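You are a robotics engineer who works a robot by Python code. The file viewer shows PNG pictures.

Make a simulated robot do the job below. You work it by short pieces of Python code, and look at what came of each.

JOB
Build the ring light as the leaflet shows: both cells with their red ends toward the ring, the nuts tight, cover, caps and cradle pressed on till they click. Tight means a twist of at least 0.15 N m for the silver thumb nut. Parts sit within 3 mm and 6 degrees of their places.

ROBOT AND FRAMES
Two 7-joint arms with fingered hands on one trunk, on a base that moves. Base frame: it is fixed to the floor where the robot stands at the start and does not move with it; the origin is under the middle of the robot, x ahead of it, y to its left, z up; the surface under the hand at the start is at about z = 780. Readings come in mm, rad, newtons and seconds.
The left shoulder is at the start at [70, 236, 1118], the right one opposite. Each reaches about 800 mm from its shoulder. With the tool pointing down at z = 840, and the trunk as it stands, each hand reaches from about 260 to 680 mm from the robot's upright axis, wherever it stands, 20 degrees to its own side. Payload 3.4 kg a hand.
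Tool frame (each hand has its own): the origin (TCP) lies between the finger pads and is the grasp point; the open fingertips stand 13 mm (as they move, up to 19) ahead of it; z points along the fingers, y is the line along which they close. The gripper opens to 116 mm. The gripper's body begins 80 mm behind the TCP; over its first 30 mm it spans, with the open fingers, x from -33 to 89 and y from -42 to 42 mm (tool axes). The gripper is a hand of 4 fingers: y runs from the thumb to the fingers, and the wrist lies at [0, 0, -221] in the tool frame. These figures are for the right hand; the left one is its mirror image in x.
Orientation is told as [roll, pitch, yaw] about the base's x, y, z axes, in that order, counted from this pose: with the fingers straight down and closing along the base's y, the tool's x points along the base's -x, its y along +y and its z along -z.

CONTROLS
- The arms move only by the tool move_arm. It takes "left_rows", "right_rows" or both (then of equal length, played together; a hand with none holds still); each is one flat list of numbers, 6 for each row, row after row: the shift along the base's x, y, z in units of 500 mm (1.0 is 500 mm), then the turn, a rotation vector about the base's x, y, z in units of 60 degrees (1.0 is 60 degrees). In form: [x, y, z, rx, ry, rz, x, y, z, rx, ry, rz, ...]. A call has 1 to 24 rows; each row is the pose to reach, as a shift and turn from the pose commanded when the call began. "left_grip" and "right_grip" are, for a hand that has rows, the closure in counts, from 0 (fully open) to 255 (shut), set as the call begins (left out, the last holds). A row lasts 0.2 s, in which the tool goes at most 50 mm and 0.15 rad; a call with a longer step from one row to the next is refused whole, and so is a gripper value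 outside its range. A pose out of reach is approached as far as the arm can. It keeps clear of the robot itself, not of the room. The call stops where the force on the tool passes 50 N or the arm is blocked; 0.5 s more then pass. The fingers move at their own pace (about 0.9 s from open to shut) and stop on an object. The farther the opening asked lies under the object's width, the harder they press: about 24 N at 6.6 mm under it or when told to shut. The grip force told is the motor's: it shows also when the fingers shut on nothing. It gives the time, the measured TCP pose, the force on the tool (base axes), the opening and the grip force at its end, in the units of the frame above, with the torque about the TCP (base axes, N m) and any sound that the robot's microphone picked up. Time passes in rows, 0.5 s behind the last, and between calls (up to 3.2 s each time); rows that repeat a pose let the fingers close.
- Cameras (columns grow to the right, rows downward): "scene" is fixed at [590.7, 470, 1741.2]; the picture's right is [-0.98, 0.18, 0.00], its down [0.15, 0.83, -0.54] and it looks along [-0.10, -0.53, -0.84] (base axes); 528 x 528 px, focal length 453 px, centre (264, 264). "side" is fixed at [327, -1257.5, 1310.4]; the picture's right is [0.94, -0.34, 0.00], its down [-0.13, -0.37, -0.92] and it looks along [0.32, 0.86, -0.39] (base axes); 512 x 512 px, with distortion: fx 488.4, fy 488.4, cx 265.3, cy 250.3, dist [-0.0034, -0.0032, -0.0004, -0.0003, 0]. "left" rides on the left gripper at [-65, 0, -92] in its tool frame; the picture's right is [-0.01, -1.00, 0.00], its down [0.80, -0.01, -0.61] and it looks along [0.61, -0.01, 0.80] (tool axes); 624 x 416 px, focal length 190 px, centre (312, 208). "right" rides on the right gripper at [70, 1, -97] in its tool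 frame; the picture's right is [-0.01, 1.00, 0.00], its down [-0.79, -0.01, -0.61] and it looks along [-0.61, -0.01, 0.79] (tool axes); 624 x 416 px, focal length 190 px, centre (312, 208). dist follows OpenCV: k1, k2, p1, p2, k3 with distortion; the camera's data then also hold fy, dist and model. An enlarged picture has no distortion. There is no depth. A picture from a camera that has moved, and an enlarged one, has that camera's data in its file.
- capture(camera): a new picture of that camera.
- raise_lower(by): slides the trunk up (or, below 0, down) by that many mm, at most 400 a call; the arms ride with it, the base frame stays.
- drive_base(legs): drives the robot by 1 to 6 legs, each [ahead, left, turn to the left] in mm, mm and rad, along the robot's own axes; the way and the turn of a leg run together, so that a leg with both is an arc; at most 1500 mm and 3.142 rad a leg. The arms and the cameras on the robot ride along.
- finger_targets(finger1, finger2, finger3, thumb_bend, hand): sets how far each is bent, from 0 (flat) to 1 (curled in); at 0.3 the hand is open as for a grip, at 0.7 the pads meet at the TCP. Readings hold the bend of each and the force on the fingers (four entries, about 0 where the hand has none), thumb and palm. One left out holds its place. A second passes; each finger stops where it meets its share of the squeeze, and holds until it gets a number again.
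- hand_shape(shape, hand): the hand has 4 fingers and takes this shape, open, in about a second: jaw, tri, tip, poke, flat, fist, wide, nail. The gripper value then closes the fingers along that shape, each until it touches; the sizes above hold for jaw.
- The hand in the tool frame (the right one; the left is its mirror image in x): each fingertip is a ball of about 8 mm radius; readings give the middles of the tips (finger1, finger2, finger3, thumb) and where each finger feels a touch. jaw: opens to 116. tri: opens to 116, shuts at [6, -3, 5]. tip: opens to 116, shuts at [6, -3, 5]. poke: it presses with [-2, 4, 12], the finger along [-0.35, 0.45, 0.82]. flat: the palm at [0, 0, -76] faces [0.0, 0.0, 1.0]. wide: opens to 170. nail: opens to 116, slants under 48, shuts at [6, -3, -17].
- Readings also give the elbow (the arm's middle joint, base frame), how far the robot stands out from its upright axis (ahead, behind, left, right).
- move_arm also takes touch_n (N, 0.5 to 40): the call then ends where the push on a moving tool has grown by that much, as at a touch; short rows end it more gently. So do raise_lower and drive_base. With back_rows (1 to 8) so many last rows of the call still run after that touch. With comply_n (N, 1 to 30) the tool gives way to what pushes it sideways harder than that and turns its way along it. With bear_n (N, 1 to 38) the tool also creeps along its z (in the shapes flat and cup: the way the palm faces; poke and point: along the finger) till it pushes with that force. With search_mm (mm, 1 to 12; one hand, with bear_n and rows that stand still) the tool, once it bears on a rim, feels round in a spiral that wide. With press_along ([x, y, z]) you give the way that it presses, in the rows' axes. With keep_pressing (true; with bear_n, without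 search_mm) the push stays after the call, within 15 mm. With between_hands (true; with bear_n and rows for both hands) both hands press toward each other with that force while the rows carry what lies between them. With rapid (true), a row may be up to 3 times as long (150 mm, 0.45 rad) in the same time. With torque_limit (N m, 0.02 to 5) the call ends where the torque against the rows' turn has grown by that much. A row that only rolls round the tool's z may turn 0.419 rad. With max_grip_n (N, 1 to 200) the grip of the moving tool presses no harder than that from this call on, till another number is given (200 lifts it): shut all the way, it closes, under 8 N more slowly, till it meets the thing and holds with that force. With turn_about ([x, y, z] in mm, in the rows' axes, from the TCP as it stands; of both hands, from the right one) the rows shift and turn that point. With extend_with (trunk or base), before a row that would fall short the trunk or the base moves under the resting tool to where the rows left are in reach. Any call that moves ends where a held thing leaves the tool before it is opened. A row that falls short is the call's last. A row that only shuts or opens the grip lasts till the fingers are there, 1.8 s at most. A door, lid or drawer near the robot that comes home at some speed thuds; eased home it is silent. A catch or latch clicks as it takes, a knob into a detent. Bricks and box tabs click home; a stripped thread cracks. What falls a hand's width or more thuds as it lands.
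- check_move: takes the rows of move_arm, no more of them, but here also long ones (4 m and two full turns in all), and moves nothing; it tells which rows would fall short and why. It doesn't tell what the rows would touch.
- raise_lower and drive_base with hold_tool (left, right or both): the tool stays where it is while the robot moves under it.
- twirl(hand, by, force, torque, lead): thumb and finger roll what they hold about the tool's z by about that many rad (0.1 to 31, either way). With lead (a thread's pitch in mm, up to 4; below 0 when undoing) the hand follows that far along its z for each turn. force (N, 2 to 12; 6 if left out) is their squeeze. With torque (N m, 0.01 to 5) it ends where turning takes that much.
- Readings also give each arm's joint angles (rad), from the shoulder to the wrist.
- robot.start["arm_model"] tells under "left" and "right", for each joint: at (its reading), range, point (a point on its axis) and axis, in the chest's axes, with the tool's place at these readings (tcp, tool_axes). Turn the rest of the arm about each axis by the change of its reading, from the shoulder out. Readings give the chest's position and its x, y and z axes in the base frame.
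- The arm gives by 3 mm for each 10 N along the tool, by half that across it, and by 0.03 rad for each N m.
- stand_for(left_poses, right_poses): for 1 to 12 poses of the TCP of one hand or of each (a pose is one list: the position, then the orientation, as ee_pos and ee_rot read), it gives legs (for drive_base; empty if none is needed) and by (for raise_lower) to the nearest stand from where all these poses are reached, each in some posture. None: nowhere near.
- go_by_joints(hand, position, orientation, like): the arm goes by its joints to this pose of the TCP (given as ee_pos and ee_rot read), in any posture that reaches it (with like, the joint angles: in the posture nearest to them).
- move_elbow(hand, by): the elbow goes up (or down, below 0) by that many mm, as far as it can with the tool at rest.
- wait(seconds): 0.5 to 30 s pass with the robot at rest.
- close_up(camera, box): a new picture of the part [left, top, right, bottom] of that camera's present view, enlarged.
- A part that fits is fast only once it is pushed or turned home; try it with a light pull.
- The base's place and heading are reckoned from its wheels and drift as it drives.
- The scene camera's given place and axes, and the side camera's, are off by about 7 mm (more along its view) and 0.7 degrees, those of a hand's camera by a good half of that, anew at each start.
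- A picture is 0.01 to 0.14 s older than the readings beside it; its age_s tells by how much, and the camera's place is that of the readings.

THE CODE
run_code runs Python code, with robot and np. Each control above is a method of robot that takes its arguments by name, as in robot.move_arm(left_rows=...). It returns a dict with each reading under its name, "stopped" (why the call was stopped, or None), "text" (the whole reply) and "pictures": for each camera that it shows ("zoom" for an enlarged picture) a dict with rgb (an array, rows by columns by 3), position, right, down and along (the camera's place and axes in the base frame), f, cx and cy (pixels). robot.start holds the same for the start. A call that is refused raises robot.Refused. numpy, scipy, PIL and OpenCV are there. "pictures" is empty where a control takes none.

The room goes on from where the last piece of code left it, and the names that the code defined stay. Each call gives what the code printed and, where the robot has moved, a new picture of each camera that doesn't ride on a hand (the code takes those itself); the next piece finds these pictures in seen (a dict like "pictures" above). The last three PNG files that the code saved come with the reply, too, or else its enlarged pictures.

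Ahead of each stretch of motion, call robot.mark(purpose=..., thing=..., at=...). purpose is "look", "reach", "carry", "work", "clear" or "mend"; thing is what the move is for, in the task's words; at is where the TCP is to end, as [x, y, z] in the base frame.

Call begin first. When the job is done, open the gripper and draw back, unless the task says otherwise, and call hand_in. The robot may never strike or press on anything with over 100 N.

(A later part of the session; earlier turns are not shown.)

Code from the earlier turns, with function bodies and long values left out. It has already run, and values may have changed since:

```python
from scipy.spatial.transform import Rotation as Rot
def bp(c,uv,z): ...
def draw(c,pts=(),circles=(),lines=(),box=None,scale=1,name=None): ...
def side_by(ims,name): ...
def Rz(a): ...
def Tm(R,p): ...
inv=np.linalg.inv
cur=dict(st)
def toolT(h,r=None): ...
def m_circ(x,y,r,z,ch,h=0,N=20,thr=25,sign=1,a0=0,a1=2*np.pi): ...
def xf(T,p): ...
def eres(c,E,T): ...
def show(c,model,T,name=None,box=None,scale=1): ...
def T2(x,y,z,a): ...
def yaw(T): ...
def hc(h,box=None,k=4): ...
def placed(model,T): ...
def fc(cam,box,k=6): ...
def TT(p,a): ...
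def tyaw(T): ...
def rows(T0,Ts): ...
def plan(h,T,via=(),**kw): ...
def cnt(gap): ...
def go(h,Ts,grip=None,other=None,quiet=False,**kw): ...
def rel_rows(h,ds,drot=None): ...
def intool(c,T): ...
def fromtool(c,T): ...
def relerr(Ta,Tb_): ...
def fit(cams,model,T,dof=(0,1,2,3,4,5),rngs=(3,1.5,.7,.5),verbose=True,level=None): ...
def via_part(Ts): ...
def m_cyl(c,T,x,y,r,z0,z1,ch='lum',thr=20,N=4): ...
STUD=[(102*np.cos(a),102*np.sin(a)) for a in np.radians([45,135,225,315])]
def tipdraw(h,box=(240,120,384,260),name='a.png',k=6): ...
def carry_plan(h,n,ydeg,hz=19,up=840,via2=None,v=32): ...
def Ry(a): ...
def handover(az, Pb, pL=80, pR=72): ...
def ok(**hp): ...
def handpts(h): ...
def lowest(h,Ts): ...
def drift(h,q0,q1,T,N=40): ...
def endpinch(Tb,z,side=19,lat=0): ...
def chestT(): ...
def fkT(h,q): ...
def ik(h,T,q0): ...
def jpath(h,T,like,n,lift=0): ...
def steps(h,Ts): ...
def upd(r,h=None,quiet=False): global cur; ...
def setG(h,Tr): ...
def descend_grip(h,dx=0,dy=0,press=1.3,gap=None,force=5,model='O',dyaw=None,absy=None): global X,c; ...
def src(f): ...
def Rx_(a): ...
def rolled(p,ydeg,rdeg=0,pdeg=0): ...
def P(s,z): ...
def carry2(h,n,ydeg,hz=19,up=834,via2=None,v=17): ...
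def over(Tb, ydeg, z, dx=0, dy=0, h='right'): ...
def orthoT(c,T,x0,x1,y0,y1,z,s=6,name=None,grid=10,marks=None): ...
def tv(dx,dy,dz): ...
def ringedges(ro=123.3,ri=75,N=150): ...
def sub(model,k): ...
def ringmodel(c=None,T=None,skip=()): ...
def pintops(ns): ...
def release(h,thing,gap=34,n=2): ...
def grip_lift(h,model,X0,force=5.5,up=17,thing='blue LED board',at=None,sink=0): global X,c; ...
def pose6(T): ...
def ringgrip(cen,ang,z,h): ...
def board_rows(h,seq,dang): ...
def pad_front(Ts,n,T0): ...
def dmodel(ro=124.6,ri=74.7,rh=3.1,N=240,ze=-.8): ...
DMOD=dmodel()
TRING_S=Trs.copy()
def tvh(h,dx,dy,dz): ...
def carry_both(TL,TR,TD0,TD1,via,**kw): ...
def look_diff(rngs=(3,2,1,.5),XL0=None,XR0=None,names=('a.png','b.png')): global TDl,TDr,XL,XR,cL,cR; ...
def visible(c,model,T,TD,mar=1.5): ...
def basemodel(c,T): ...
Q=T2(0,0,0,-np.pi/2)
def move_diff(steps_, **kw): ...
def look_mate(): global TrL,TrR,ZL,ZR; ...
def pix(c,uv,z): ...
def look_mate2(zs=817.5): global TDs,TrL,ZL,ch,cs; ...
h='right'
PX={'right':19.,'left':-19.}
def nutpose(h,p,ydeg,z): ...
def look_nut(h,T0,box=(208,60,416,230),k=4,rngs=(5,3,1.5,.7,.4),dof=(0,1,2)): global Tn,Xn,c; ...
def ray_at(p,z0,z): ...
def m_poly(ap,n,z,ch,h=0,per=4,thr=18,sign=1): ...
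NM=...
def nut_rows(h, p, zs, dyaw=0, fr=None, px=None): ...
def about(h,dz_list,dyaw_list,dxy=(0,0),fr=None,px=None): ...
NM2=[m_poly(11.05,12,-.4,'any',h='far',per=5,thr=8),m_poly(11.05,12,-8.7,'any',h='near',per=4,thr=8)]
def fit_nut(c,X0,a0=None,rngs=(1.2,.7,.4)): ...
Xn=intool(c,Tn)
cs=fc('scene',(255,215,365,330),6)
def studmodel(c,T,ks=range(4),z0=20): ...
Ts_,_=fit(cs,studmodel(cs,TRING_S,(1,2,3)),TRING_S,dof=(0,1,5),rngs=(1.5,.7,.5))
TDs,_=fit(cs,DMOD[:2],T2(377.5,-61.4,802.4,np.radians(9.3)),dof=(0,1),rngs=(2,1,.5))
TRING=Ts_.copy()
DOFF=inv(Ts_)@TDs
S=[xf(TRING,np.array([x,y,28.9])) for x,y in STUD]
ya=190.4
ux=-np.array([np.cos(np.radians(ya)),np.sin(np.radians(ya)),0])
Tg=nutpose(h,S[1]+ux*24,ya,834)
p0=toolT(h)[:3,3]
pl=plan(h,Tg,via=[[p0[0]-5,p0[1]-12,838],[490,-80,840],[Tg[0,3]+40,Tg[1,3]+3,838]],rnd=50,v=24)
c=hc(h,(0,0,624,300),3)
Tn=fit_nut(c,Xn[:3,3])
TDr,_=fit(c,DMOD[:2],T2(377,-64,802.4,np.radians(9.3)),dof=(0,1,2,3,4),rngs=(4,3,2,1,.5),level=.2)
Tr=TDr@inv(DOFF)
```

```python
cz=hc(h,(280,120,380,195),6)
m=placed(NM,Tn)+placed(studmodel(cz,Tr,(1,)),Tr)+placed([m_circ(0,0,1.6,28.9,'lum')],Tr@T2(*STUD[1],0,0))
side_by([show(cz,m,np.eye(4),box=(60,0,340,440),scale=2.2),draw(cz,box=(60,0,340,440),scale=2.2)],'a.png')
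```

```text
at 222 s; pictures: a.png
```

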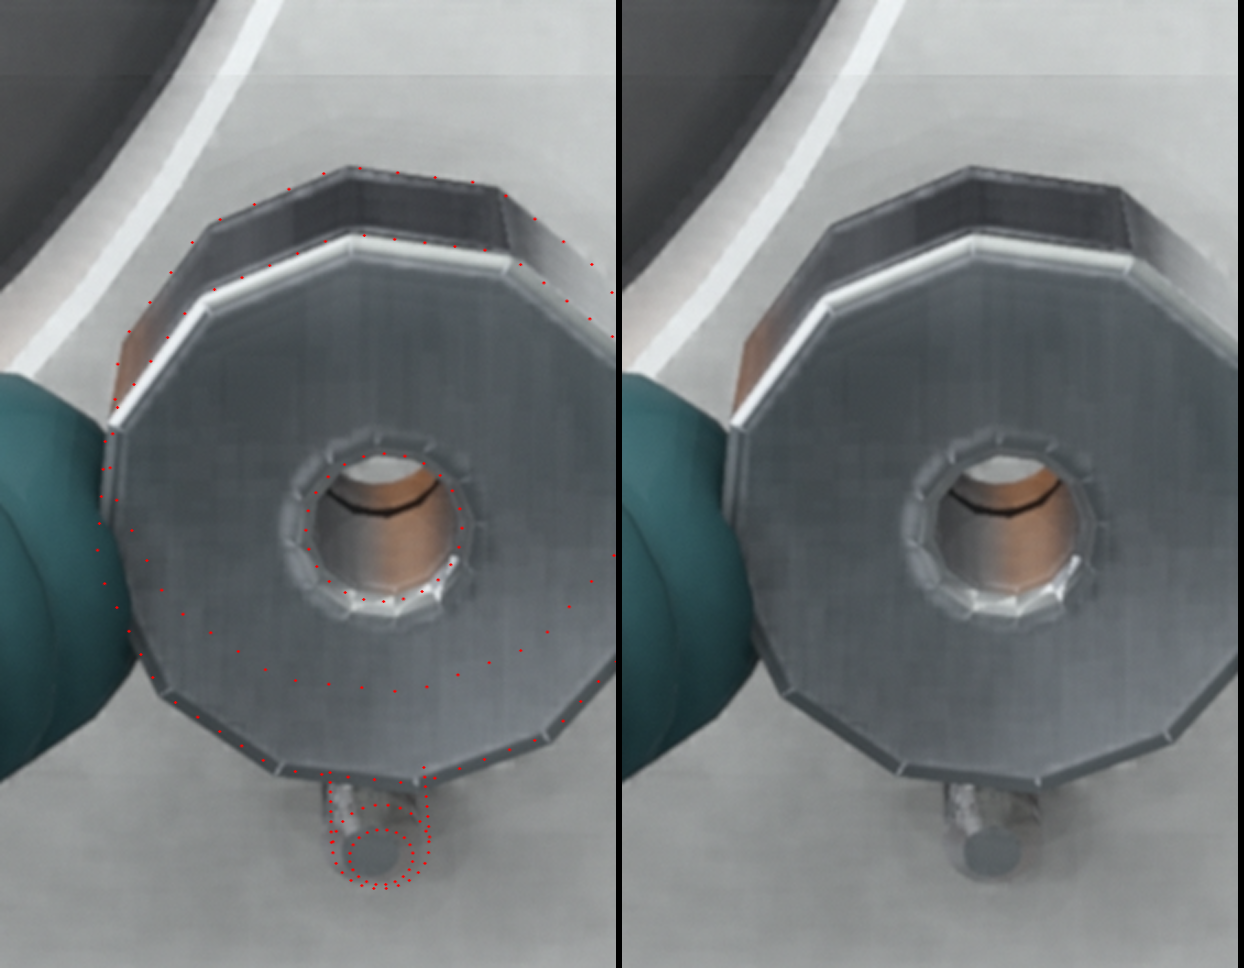

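```python
ps=bp(cz,np.array([60+370/2.2,853/2.2]),Tr[2,3]+28.9); SD=xf(inv(TDr),ps); print(ps,xf(Tr,np.array([*STUD[1],28.9])),SD)
pn=bp(cz,np.array([60+385/2.2,528/2.2]),Tn[2,3]-.3); Xn[:3,3]=xf(inv(fromtool(cz,np.eye(4))),pn)-[0,0,.3]; print(Xn[:3,3])
def nut_err(c,TD,SD):
    Tt=fromtool(c,np.eye(4)); bot=xf(Tt,Xn[:3,3]+[0,0,12.6]); e=xf(TD,SD)-bot; print('  stud tip - nut bottom',e); return e
e=nut_err(c,TDr,SD); d=e+[0,0,2.5]
r=go(h,rel_rows(h,[d*[.3,.3,0],d*[.75,.75,.4],d*[1,1,.9],d]))
def look_stud():
    global c,TDr
    c=hc(h,(104,0,520,270),3); TDr,_=fit(c,DMOD[:2],TDr,dof=(0,1,2,3,4),rngs=(3,2,1,.5),level=.2)
    show(c,placed(DMOD[:2],TDr)+placed(NM,fromtool(c,Xn)),np.eye(4),'a.png'); return nut_err(c,TDr,SD)
e=look_stud()
```

```text
[ 315.9  -146.63  814.71] [ 315.76 -147.23  814.72] [-72.78 -71.51  11.38]
[20.89 -0.78  2.4 ]
  stud tip - nut bottom [-24.22  -4.22  -4.62]
t 223.0 stopped: None []
  right [298.0, -149.9, 831.7] [   0.11   -0.11 -169.6 ] F [0.2, -0.3, -0.2] M [0.01, 0.01, 0.01] gap 12.3 grip 4.8 ff [4.0, 0.0, 0.1, 0.0, 4.1, 0.1] touch [[20.0, 11.6, 5.6], None, None, [19.2, -11.1, 4.8]]
  err [-0.02  1.58  0.28] [0. 0. 0.] q [0.86, 0.407, -2.438, 2.258, -2.838, 1.375, 0.789] chest z 1324.6
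  tips [[18.9, 17.4, 5.7], [-18.8, 6.0, 3.5], [-19.4, -6.3, 4.2], [18.1, -17.2, 4.7]]
  fit [377.65 -63.7  804.11] [ 0.16 -0.06  9.3 ] n 66 inl 64 med 0.15
  stud tip - nut bottom [-0.62  0.82 -2.96]
at 223 s; pictures: scene, side, a.png
```

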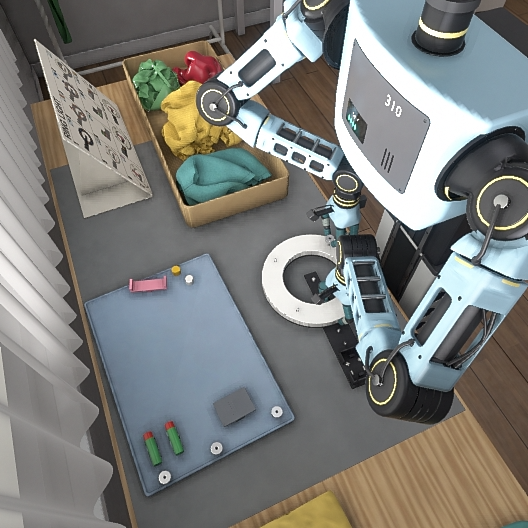

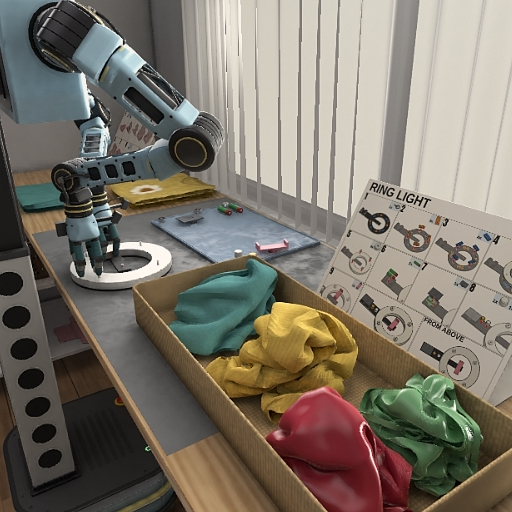

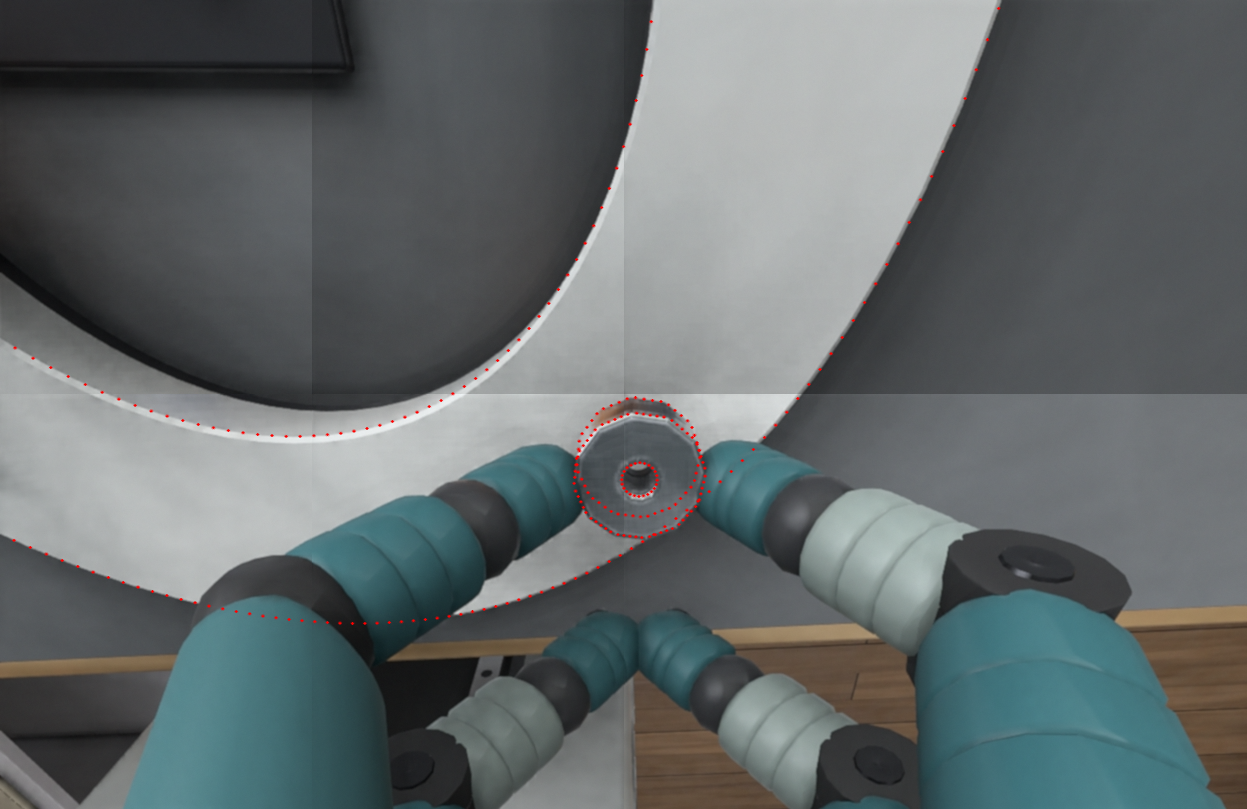

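```python
r=go(h,rel_rows(h,[[e[0],e[1],-z] for z in(.7,2.5,5,8,11,14)]),touch_n=2.5)
e=look_stud()
cz=hc(h,(280,120,380,195),6); side_by([show(cz,NM,fromtool(cz,Xn),box=(60,0,400,440),scale=2),draw(cz,box=(60,0,400,440),scale=2)],'b.png')
```

```text
t 225.0 stopped: stopped in row 6 (right hand): the force on the tool changed by as much as was asked; the commanded pose now lies on the row's line, as far along as the tool got []
  right [297.6, -147.3, 820.7] [   0.11   -0.11 -169.65] F [0.0, -2.0, 1.7] M [0.05, -0.01, -0.04] gap 11.3 grip 5.6 ff [5.4, 0.0, 0.0, 0.0, 4.6, 0.1] touch [[19.4, 11.7, 5.7], None, None, [19.0, -10.9, 5.2]]
  err [-0.22 -1.78 -3.  ] [0.   0.   0.06] q [0.841, 0.398, -2.438, 2.211, -2.845, 1.347, 0.784] chest z 1324.5
  tips [[18.9, 17.4, 5.7], [-18.8, 6.0, 3.5], [-19.4, -6.3, 4.2], [17.1, -15.4, 4.7]]
  fit [376.51 -63.69 802.84] [0.11 0.   9.3 ] n 58 inl 58 med 0.2
  stud tip - nut bottom [-0.   -0.73  9.13]
at 225 s; pictures: scene, side, a.png, b.png
```

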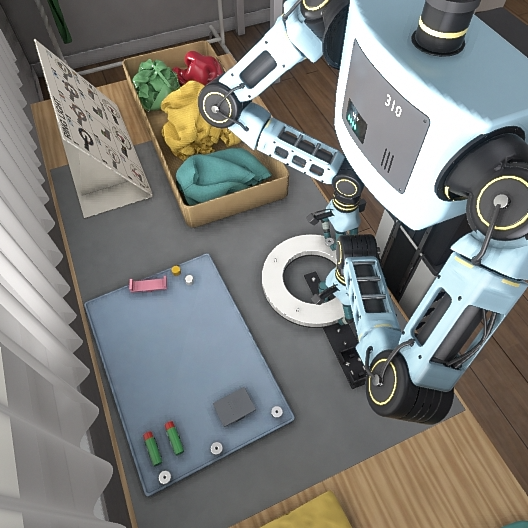

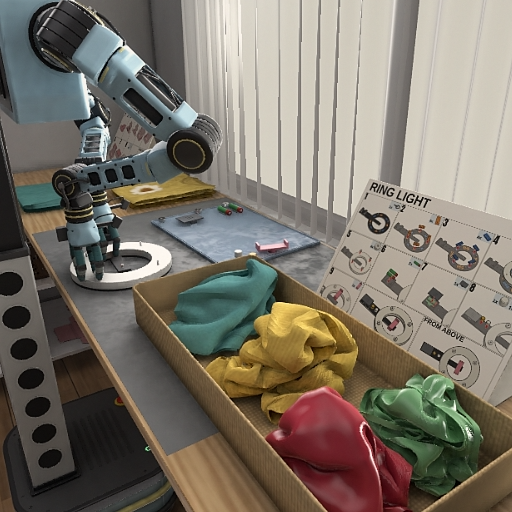

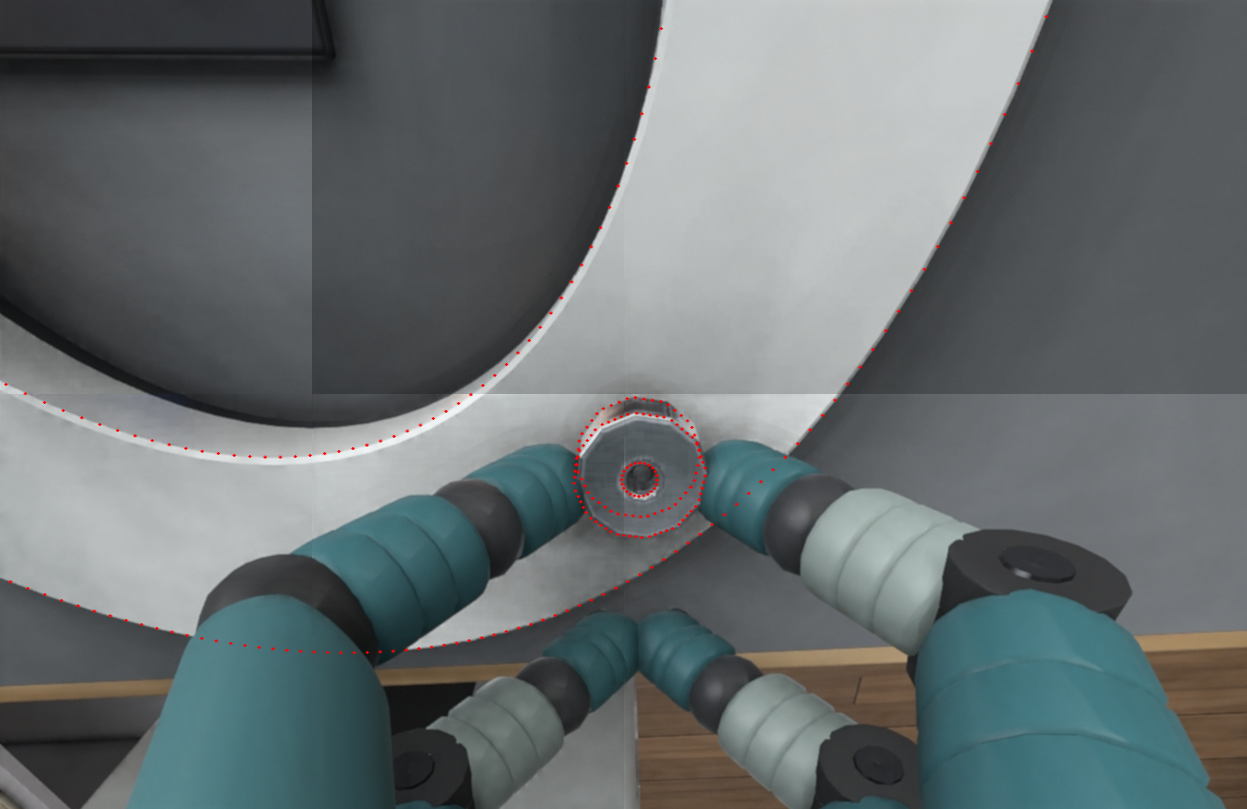

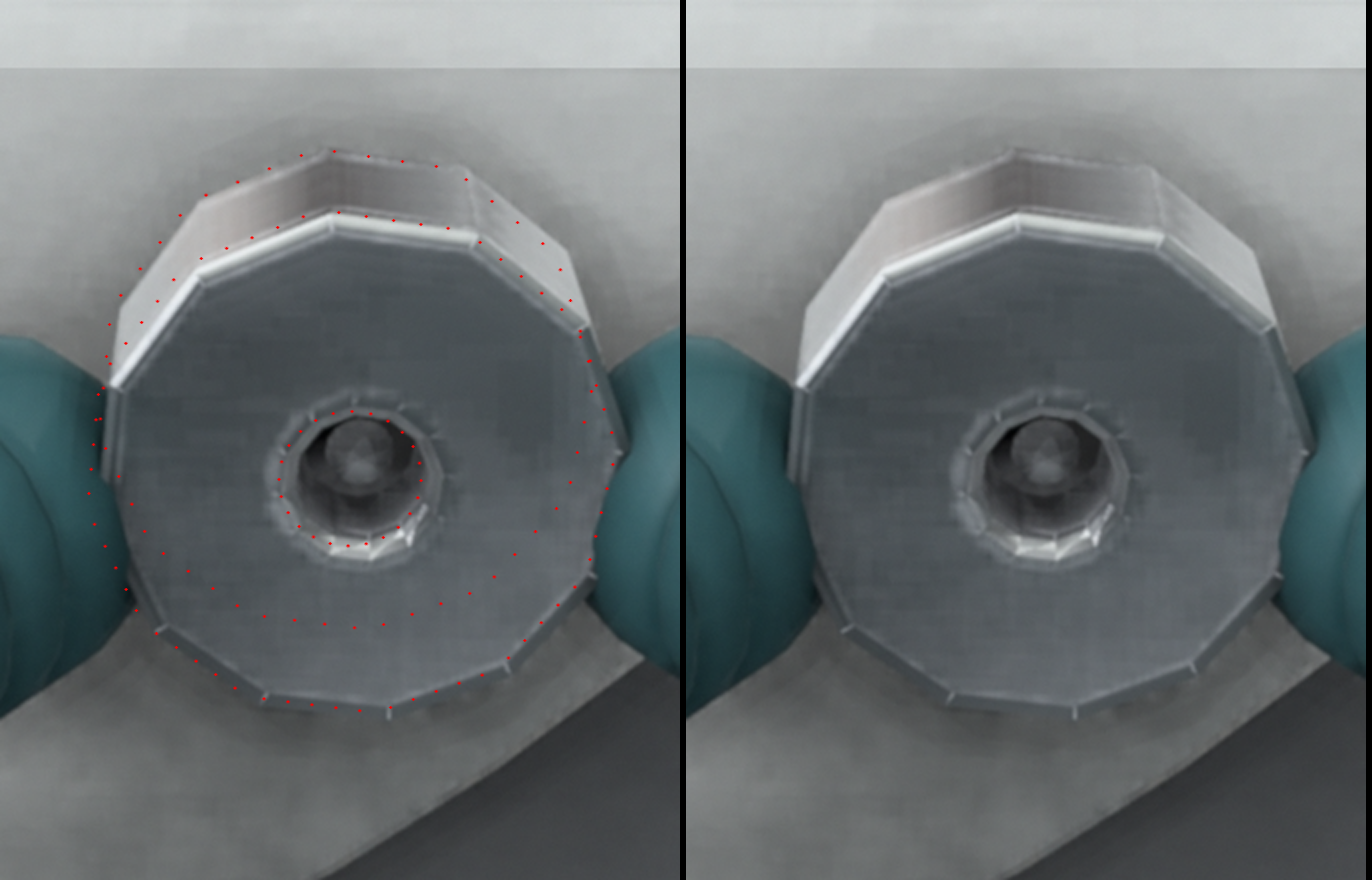

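```python
robot.mark(purpose='work',thing='silver thumb nut',at=[298.,-147.,818.])
r=robot.twirl(hand='right',by=0.8,force=6,torque=0.1,lead=0.8); print(r['text'].split('\n')[0:3]); upd(r,'right'); print(cur['right_fingertips'],cur['right_joint angles'])
print([l for l in r['text'].split('\n') if not l.startswith(('left_','right_'))])
e=look_stud()
cz=hc(h,(280,120,380,195),6); side_by([show(cz,NM,fromtool(cz,Xn),box=(0,0,500,440),scale=1.4),draw(cz,box=(0,0,500,440),scale=1.4)],'b.png')
```

```text
['t: 239.8', 'left_ee_pos: [339.5, 26.7, 801.1]', 'left_ee_rot: [0.005, -0.012, 0.399]']
t 239.8 stopped: the twist at the wrist rose to the torque asked for ['fingers rolled: 0.593', 'strokes: 2']
  right [299.0, -142.9, 820.0] [ -0.23  -0.17 156.36] F [2.1, 5.0, 0.8] M [0.05, 0.03, 0.1] gap 21.3 grip 0.0 ff [0.0, 0.1, 0.0, 0.1, 5.4, 0.0] touch [None, None, None, [18.9, -17.9, 6.6]]
[[19.2, 18.4, 4.7], [-19.9, 18.1, 3.9], [-19.1, -19.1, 3.6], [17.7, -21.2, 5.8]] [0.768, 0.468, -2.361, 2.211, -2.882, 1.37, 1.286]
['t: 239.8', 'trunk travel left (down, up): [-831.0, 109.0]', 'robot x, y, heading: [224.3, -54.2, 0.213]', 'stands out: [307.0, 263.0, 398.0, 413.0]', 'chest position: [221.2, -52.6, 1324.9]', 'chest axes: [[0.9782, 0.2076, -0.0015], [-0.2076, 0.9782, -0.0004], [0.0014, 0.0007, 1.0]]', 'fingers rolled: 0.593', 'strokes: 2', 'stopped: the twist at the wrist rose to the torque asked for']
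  fit [376.09 -64.7  802.71] [ 0.19 -0.21  9.3 ] n 74 inl 68 med 0.2
  stud tip - nut bottom [-0.26  7.22  9.18]
at 240 s; pictures: scene, side, a.png, b.png
```

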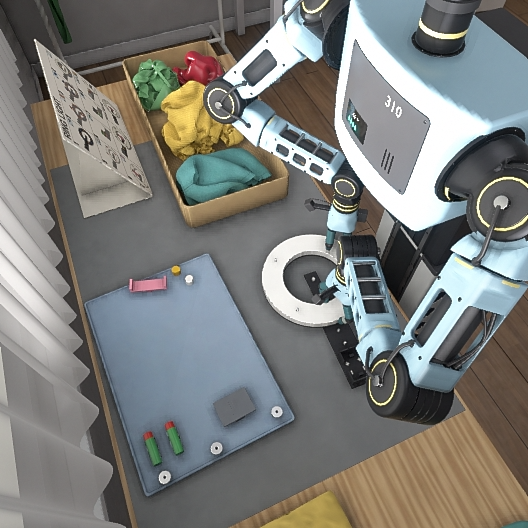

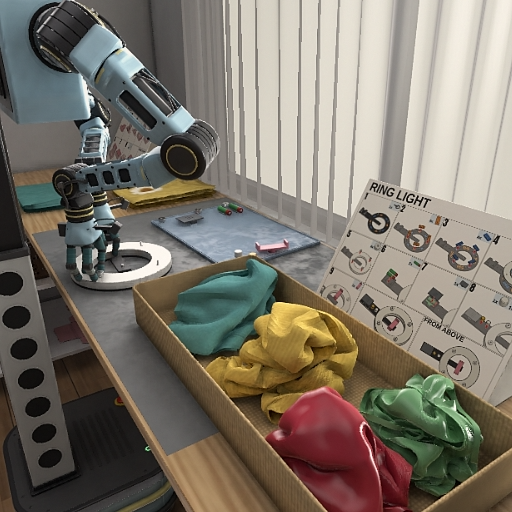

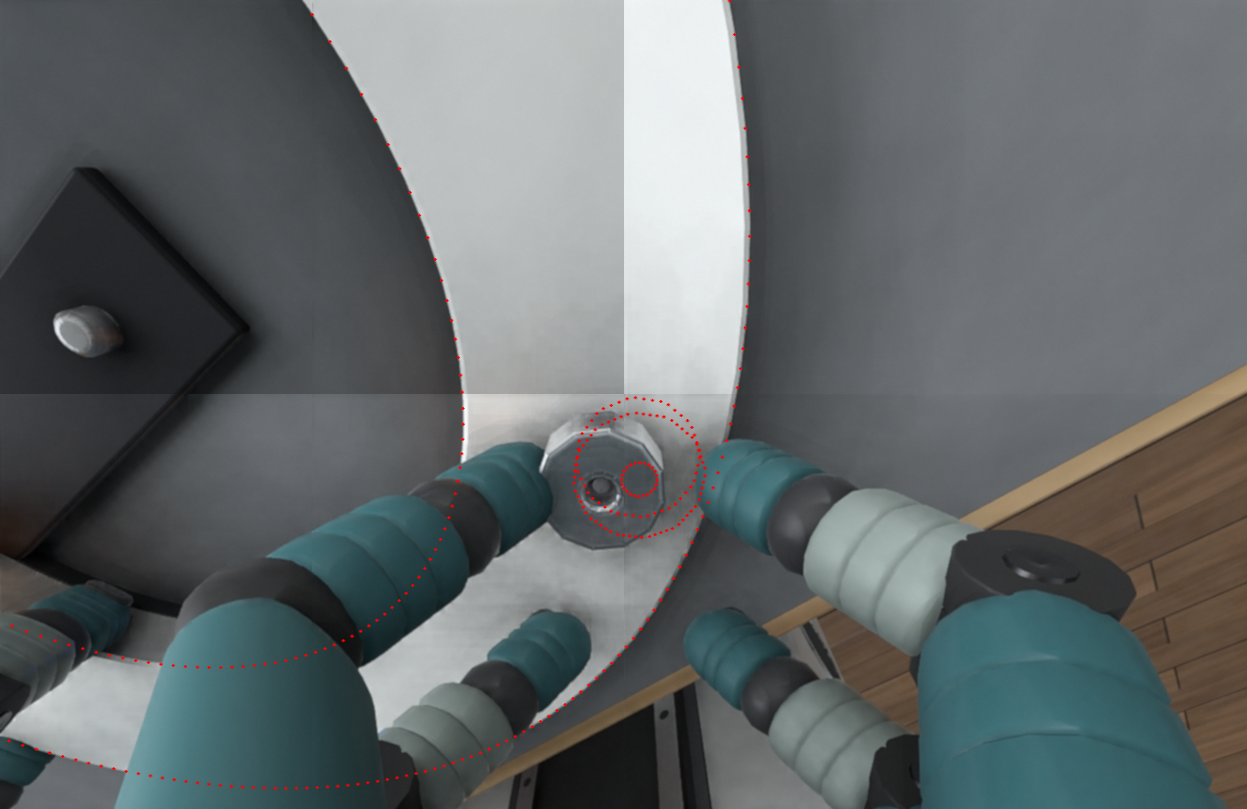

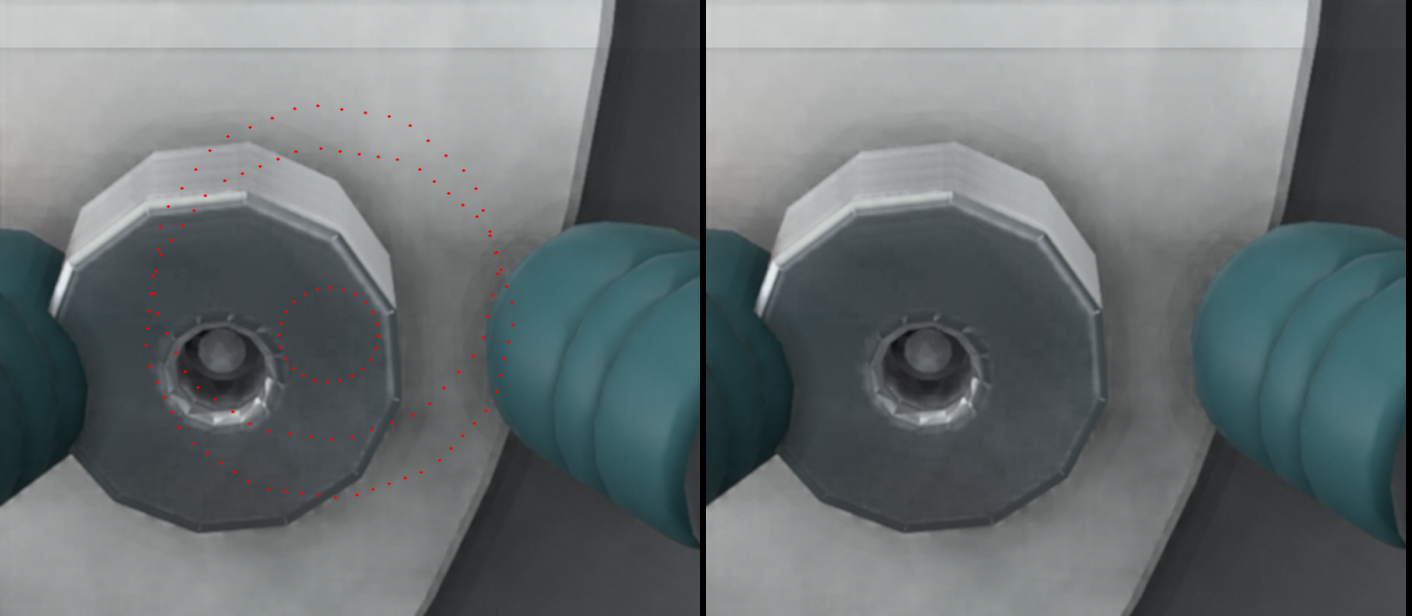

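```python
PIT=np.degrees(np.arctan2(19,225.3))
def scr(h,axis_pt,ydeg,pit=PIT):
    # tool pose with the near pair's middle at axis_pt, leaning so that the idle pair is raised and the wrist stands on the axis
    s=np.sign(PX[h]); R=TT([0,0,0],np.radians(ydeg))[:3,:3]@Rot.from_rotvec([0,-s*np.radians(pit),0]).as_matrix()
    return Tm(R,np.asarray(axis_pt)-R@[PX[h],MID[h],4.3])
MID={'right':-.4,'left':.1}
def rep(c,p): return xf(toolT(c['h'])@inv(fromtool(c,np.eye(4))),p)
ax=rep(c,xf(TDr,SD))+[0,0,3.3-2.0]; print(ax)
T=scr(h,ax,156); print(xf(T,np.array([[19,0,4.3],[-19,0,4.3],[0,0,-221]])))
for y0,y1 in[(156,400),(156,20)]:
    Ts=[scr(h,ax,y) for y in np.linspace(y0,y1,14)]
    r=robot.check_move(right_rows=rows(toolT(h),Ts)); print(y1,r['text'][:700])
q=np.array(cur['right_joint angles'])
for y in range(160,420,30):
    q=ik(h,scr(h,ax,y),q); print(y,q)
q=np.array(cur['right_joint angles'])
for y in range(160,0,-30):
    q=ik(h,scr(h,ax,y),q); print(y,q)
```

```text
[ 318.19 -143.22  815.39]
[[ 318.02 -143.59  815.39]
 [ 283.43 -128.19  818.58]
 [ 318.02 -143.59 1041.49]]
400 right hand would fall short: row 11, 12, 13, 14 (row 11: joint 5, 7 at its end (1 is at the shoulder); short by 1.0 mm and 1.396 rad; another posture of the arm reaches the last pose; with extend_with the robot looks for a place from which the rows are in reach)
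right fingertips at the last pose, as now bent (base frame): [[306.0, -132.0, 815.0], [335.0, -108.0, 819.0], [358.0, -135.0, 819.0], [332.0, -161.0, 814.0]]
20 right hand would fall short: row 11, 12, 13, 14 (row 11: joint 5, 7 at its end (1 is at the shoulder); short by 4.0 mm and 0.157 rad; another posture of the arm reaches the last pose; with extend_with the robot looks for a place from which the rows are in reach)
right fingertips at the last pose, as now bent (base frame): [[311.0, -129.0, 815.0], [347.0, -116.0, 819.0], [359.0, -150.0, 819.0], [326.0, -165.0, 814.0]]
160 [ 0.83  0.49 -2.35  2.21 -2.79  1.25  1.18]
190 [ 0.97  0.35 -2.48  2.21 -2.7   1.21  0.82]
220 [ 1.05  0.24 -2.56  2.21 -2.65  1.19  0.4 ]
250 [ 1.05  0.24 -2.56  2.21 -2.64  1.23 -0.13]
280 [ 1.05  0.24 -2.56  2.21 -2.65  1.27 -0.64]
310 [ 1.05  0.24 -2.56  2.21 -2.69  1.3  -1.16]
340 [ 1.05  0.24 -2.56  2.21 -2.73  1.31 -1.66]
370 [ 1.05  0.24 -2.56  2.21 -2.78  1.29 -2.17]
400 [ 1.05  0.24 -2.56  2.21 -2.81  1.26 -2.69]
160 [ 0.83  0.49 -2.35  2.21 -2.79  1.25  1.18]
130 [ 0.79  0.53 -2.31  2.21 -2.85  1.26  1.67]
100 [ 0.91  0.41 -2.42  2.21 -2.85  1.24  2.35]
70 [ 0.96  0.35 -2.48  2.21 -2.85  1.26  2.95]
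40 [ 0.63  0.64 -2.06  2.2  -2.85  1.37  2.99]
10 [ 0.11  0.8  -1.43  2.21 -2.85  1.4   2.99]
at 240 s; pictures: scene, side
```

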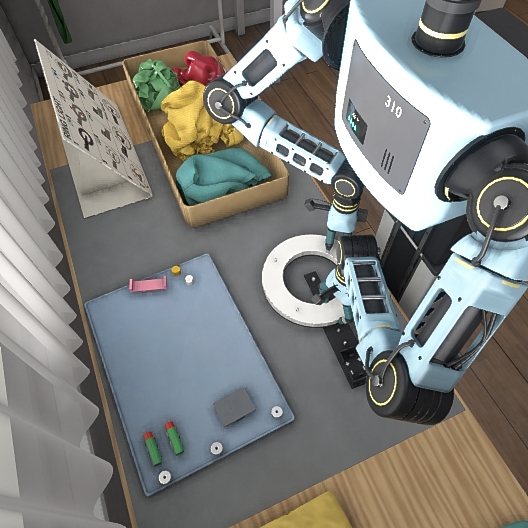

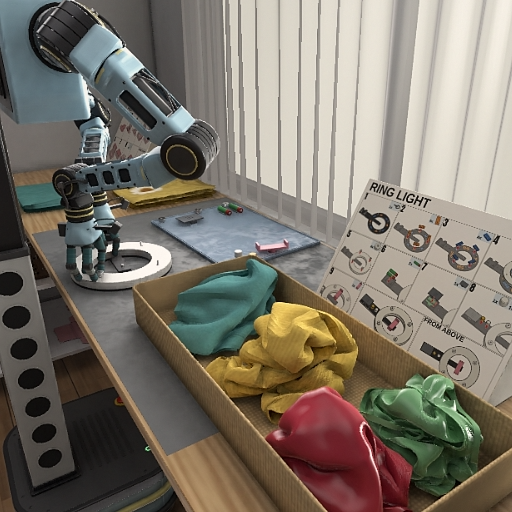

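```python
def spin_rows(h,ax_rel,deg,n,dz=0,d=(0,0),ease=True):
    # turn about the vertical through TCP+ax_rel by deg (counter-clockwise > 0); plain rows with a running rotation vector
    sp=np.minimum(1,np.minimum((np.arange(n)+1)/2,(n-np.arange(n))/2)) if ease else np.ones(n); f=np.cumsum(sp)/sp.sum(); out=[]
    for s in f:
        a=np.radians(deg)*s; p=np.asarray(ax_rel)-Rz(a)@np.asarray(ax_rel); p[2]=dz*s; p[:2]+=np.asarray(d)*min(1,s*4)
        out+=[p[0]/500,p[1]/500,p[2]/500,0,0,a/np.radians(60)]
    return [float(v) for v in out]
def pair_rel(h): return toolT(h)[:3,:3]@[PX[h],MID[h],4.3]
def raw(h,rw,grip=None,**kw):
    a={h+'_rows':rw}
    if grip is not None: a[h+'_grip']=int(grip)
    r=robot.move_arm(**a,**kw); upd(r,h); print('  q',cur[h+'_joint angles'],'tips',cur[h+'_fingertips']); return r
Tg=scr(h,ax,160)
go(h,plan(h,Tg,n=3),grip=cnt(36))
rw=spin_rows(h,pair_rel(h),238,12)
r=robot.check_move(right_rows=rw); print(r['text'][:300])
c=hc(h,(208,60,416,230),4); draw(c,name='a.png')
Tn=fit_nut(c,[19,-.4,2.3],rngs=(3,1.5,.7,.4))
```

```text
t 241.0 stopped: None []
  right [299.5, -138.6, 821.4] [  0.11  -4.98 159.8 ] F [0.6, 0.9, 0.2] M [-0.01, 0.0, -0.03] gap 36.0 grip 0.0 ff [0.0, 0.0, 0.0, 0.0, 0.1, 0.0] touch None
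  err [ 1.1   1.35 -0.13] [ 0.05 -0.19  0.19] q [0.827, 0.492, -2.356, 2.22, -2.801, 1.255, 1.19] chest z 1324.4
  tips [[19.6, 25.6, 4.5], [-19.4, 26.3, 5.2], [-18.9, -25.6, 5.3], [18.2, -26.8, 5.5]]
every row is in reach
right fingertips at the last pose, as now bent (base frame): [[301.0, -125.0, 815.0], [331.0, -102.0, 818.0], [363.0, -143.0, 819.0], [334.0, -166.0, 815.0]]
  nut in tool [19.93 -2.08  2.3 ] 24 47
at 241 s; pictures: scene, side, a.png
```

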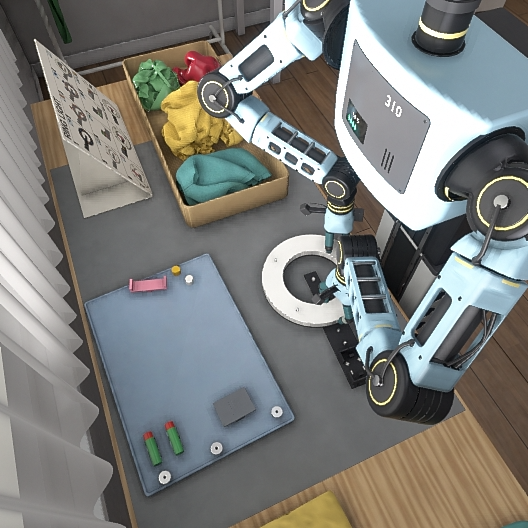

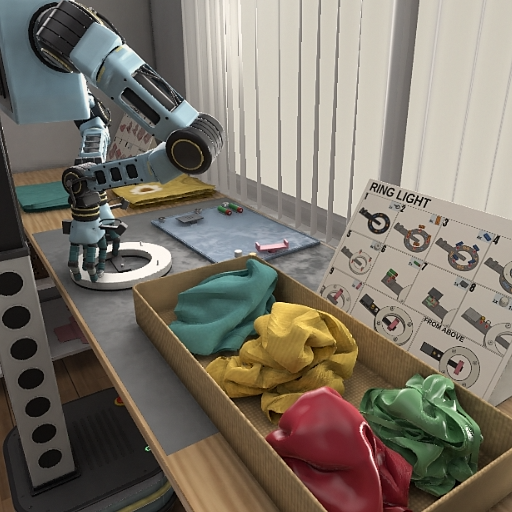

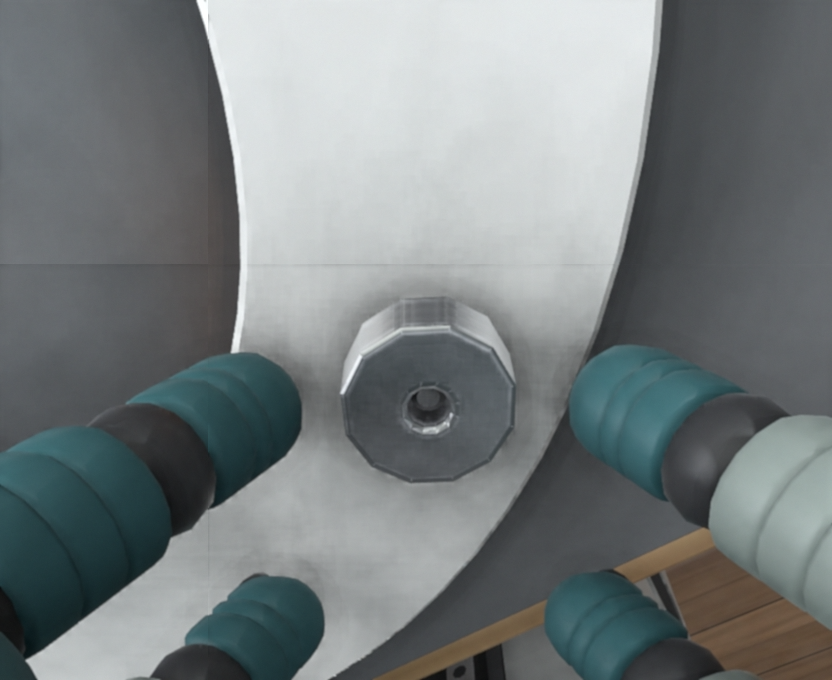

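```python
def nutw(h,z=2.3,rngs=(3,1.5,.7,.4),name='a.png'):
    global c,Tn,Xc
    c=hc(h,(208,90,416,230),4); best=None; Tt=fromtool(c,np.eye(4))
    for a in np.radians(np.arange(0,30,6)):
        T0=T2(*xf(Tt,np.array([PX[h],MID[h],z])),a)
        T,E=fit(c,NM2,T0,dof=(0,1,5),rngs=rngs,verbose=False); r=eres(c,E[0],T); s=(abs(r)<1).sum()
        if best is None or s>best[0]: best=(s,T,len(r))
    Tn=best[1]; Xc=intool(c,Tn)[:3,3]; d=Tn[:3,3]-xf(Tt,np.array([PX[h],MID[h],Xc[2]]))
    print('  nut in tool',Xc,best[0],best[2],'off (base)',d[:2],'flat vs pinch',((np.degrees(yaw(Tn)-tyaw(Tt))+15)%30-15).round(1))
    if name: show(c,NM2,Tn,name)
    return d[:2]
d=nutw(h)
r=raw(h,spin_rows(h,pair_rel(h),238,12,d=d),rapid=True)
d=nutw(h)
```

```text
nut in tool [19.29 -1.99  2.28] 27 49 off (base) [0.82 1.39] flat vs pinch 5.9
t 244.1 stopped: None []
  right [332.1, -131.0, 820.7] [ 0.11 -4.76 37.64] F [0.7, -0.3, -0.1] M [0.01, 0.02, 0.0] gap 35.8 grip 0.1 ff [0.1, 0.0, 0.0, 0.1, 0.0, 0.1] touch None
  q [1.049, 0.232, -2.562, 2.217, -2.806, 1.264, -2.637] tips [[19.6, 25.6, 4.5], [-19.4, 26.3, 5.2], [-18.9, -25.6, 5.3], [18.2, -26.8, 5.5]]
  nut in tool [18.74 -2.77  2.32] 36 55 off (base) [ 1.66 -1.72] flat vs pinch 3.8
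at 244 s; pictures: scene, side, a.png
```

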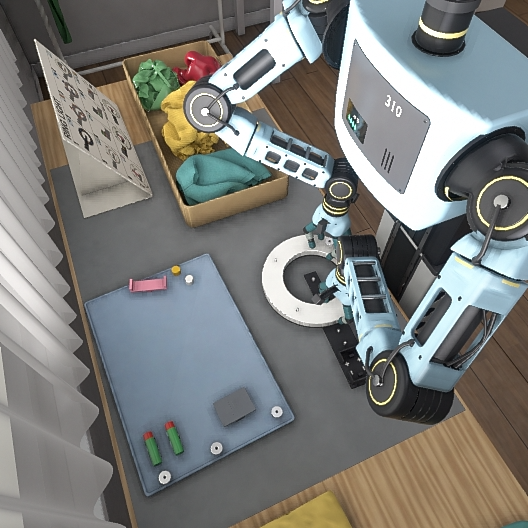

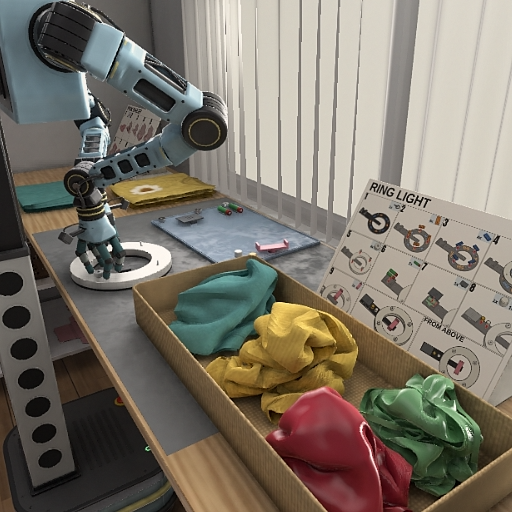

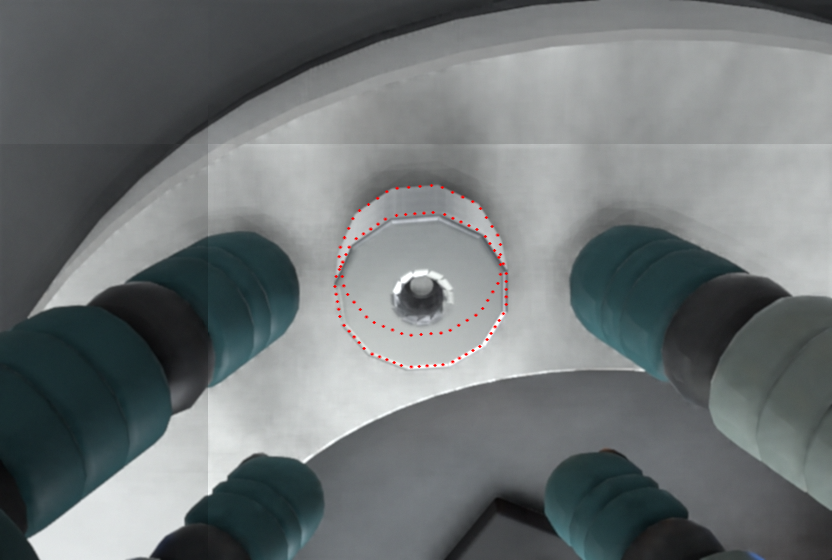

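```python
MIDR={'right':.9,'left':.1}
def pair_rel(h): return toolT(h)[:3,:3]@[PX[h],MIDR[h],4.3]
def turn_rows(deg,n,dz=0,d=(0,0),ease=True):
    sp=np.minimum(1,np.minimum((np.arange(n)+1)/2,(n-np.arange(n))/2)) if ease else np.ones(n); f=np.cumsum(sp)/sp.sum(); out=[]
    for s in f: out+=[d[0]*min(1,s*4)/500,d[1]*min(1,s*4)/500,dz*s/500,0,0,deg*s/60]
    return [float(v) for v in out]
def mz(h):
    F=np.array(cur[h+'_contact_force']); return cur[h+'_moment'][2]-np.cross(pair_rel(h)/1000,F)[2]
def pinch(h,d,force,dz=0,n=3):
    return raw(h,[d[0]/500,d[1]/500,dz/500,0,0,0]*n,grip=255,max_grip_n=force)
def stroke(h,deg,n,dz,lim=None,rapid=True):
    kw={} if lim is None else dict(torque_limit=lim)
    y0=tyaw(toolT(h)); r=raw(h,turn_rows(deg,n,dz),turn_about=[float(v) for v in pair_rel(h)],rapid=rapid,**kw)
    print('  twist about the nut',round(mz(h),3),'turned (mod 360)',round(np.degrees(y0-tyaw(toolT(h)))%360,1)); return r
pinch(h,d,10)
r=stroke(h,-318,22,-.7,lim=.12)
d=nutw(h)
cz=hc(h,(280,120,380,195),6); draw(cz,box=(60,0,440,440),scale=2,name='b.png')
```

```text
t 245.2 stopped: None []
  right [335.7, -133.5, 821.9] [ 0.23 -4.64 37.59] F [0.0, -0.3, 0.0] M [0.01, -0.01, 0.01] gap 16.9 grip 0.0 ff [0.9, 0.0, 0.0, 0.1, 0.6, 0.0] touch [[20.4, 12.4, 4.9], None, None, [18.3, -9.9, 5.0]]
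  q [1.059, 0.241, -2.566, 2.222, -2.808, 1.257, -2.637] tips [[19.3, 18.5, 4.1], [-19.3, 13.1, 3.6], [-18.9, -13.5, 4.7], [18.4, -17.7, 5.2]]
t 250.2 stopped: None []
  right [323.9, -124.8, 819.2] [ 0.4  -4.93 79.58] F [-0.8, 2.3, 2.0] M [-0.01, 0.04, -0.03] gap 9.6 grip 10.3 ff [8.9, 0.0, 0.1, 0.1, 7.2, 0.0] touch [[18.5, 12.0, 3.4], None, None, [19.1, -10.7, 3.0]]
  q [0.953, 0.375, -2.468, 2.213, -2.857, 1.232, 2.759] tips [[19.1, 13.9, 3.4], [-20.0, 2.3, 2.9], [-19.1, -5.0, 3.7], [18.6, -12.9, 2.9]]
  twist about the nut -0.006 turned (mod 360) 318.0
  nut in tool [19.69 -0.33  2.24] 34 39 off (base) [-0.19 -0.66] flat vs pinch 7.5
at 250 s; pictures: scene, side, a.png, b.png
```

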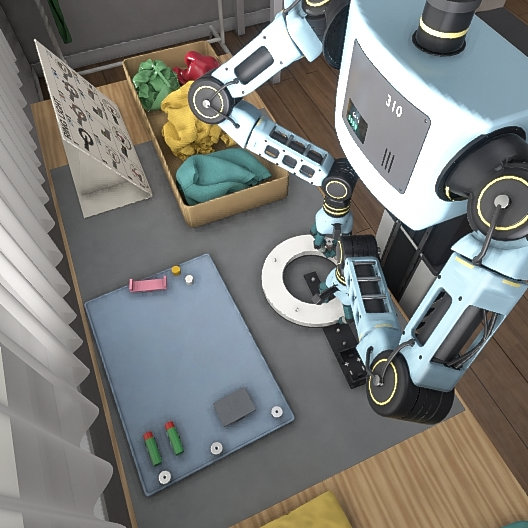

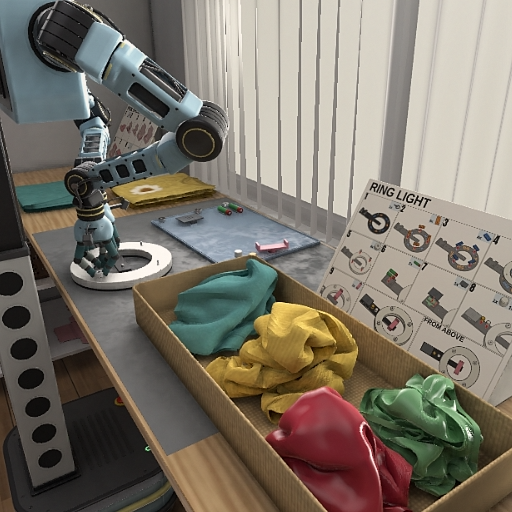

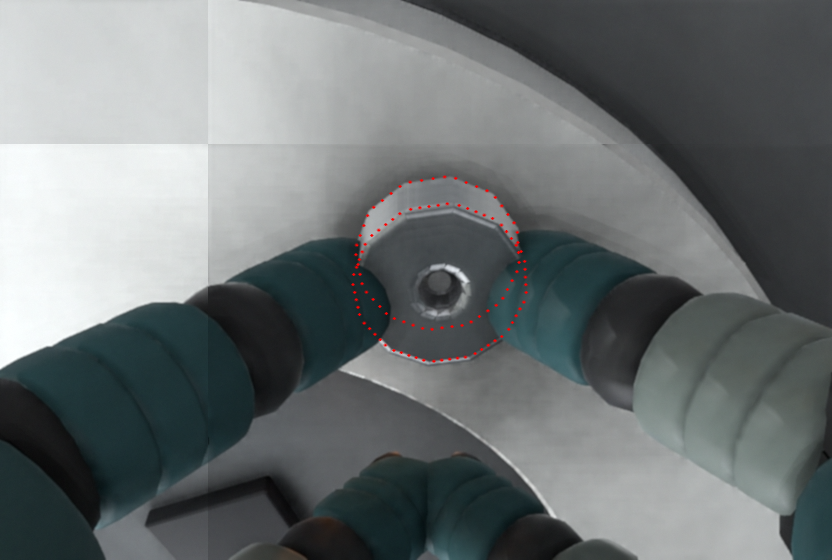

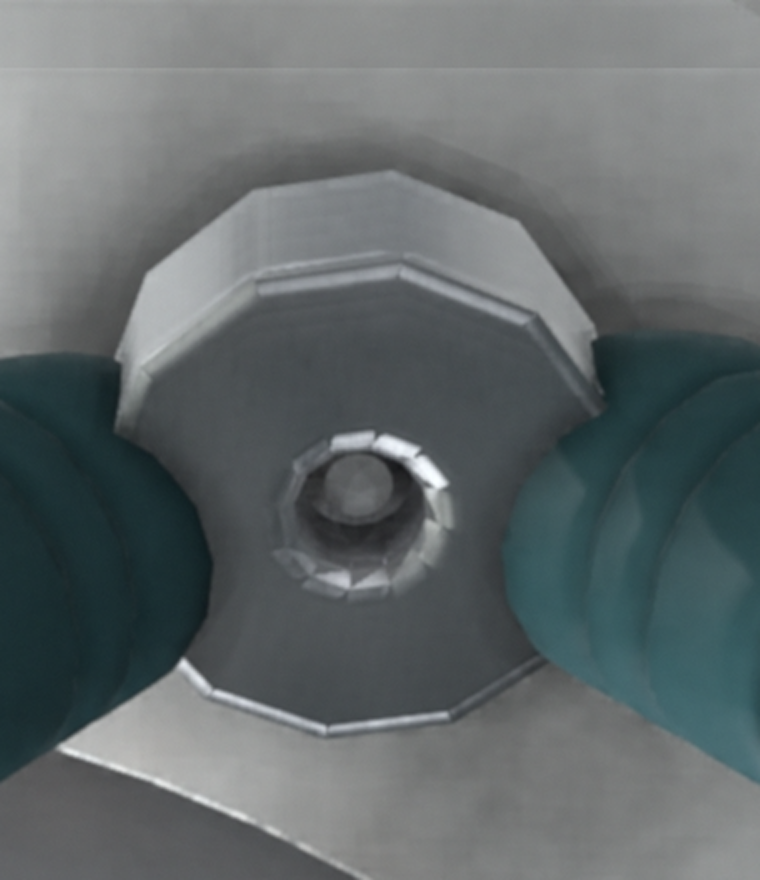

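```python
def windback(h,deg,n,d=(0,0),gap=33,dz=0):
    return raw(h,[0.]*12+turn_rows(deg,n,dz,d),grip=cnt(gap),turn_about=[float(v) for v in pair_rel(h)],rapid=True)
def nutzoom(h,name='b.png'):
    global cz
    cz=hc(h,(280,120,380,195) if h=='right' else (255,135,355,205),6); draw(cz,box=(40,0,460,440),scale=2,name=name)
r=windback(h,318,15)
d=nutw(h); nutzoom(h)
```

```text
t 255.7 stopped: None []
  right [334.3, -134.5, 819.6] [ 0.11 -4.64 37.76] F [0.4, 0.3, -0.2] M [-0.02, -0.02, 0.03] gap 33.1 grip 0.1 ff [0.0, 0.0, 0.0, 0.0, 0.3, 0.1] touch [None, None, None, [23.5, -26.9, 14.4]]
  q [1.042, 0.255, -2.557, 2.215, -2.815, 1.262, -2.658] tips [[18.7, 24.7, 4.3], [-19.6, 23.7, 4.3], [-19.3, -24.8, 4.6], [19.0, -23.6, 5.0]]
  nut in tool [17.58 -0.17  2.42] 33 53 off (base) [0.98 1.05] flat vs pinch -11.3
at 256 s; pictures: scene, side, a.png, b.png
```

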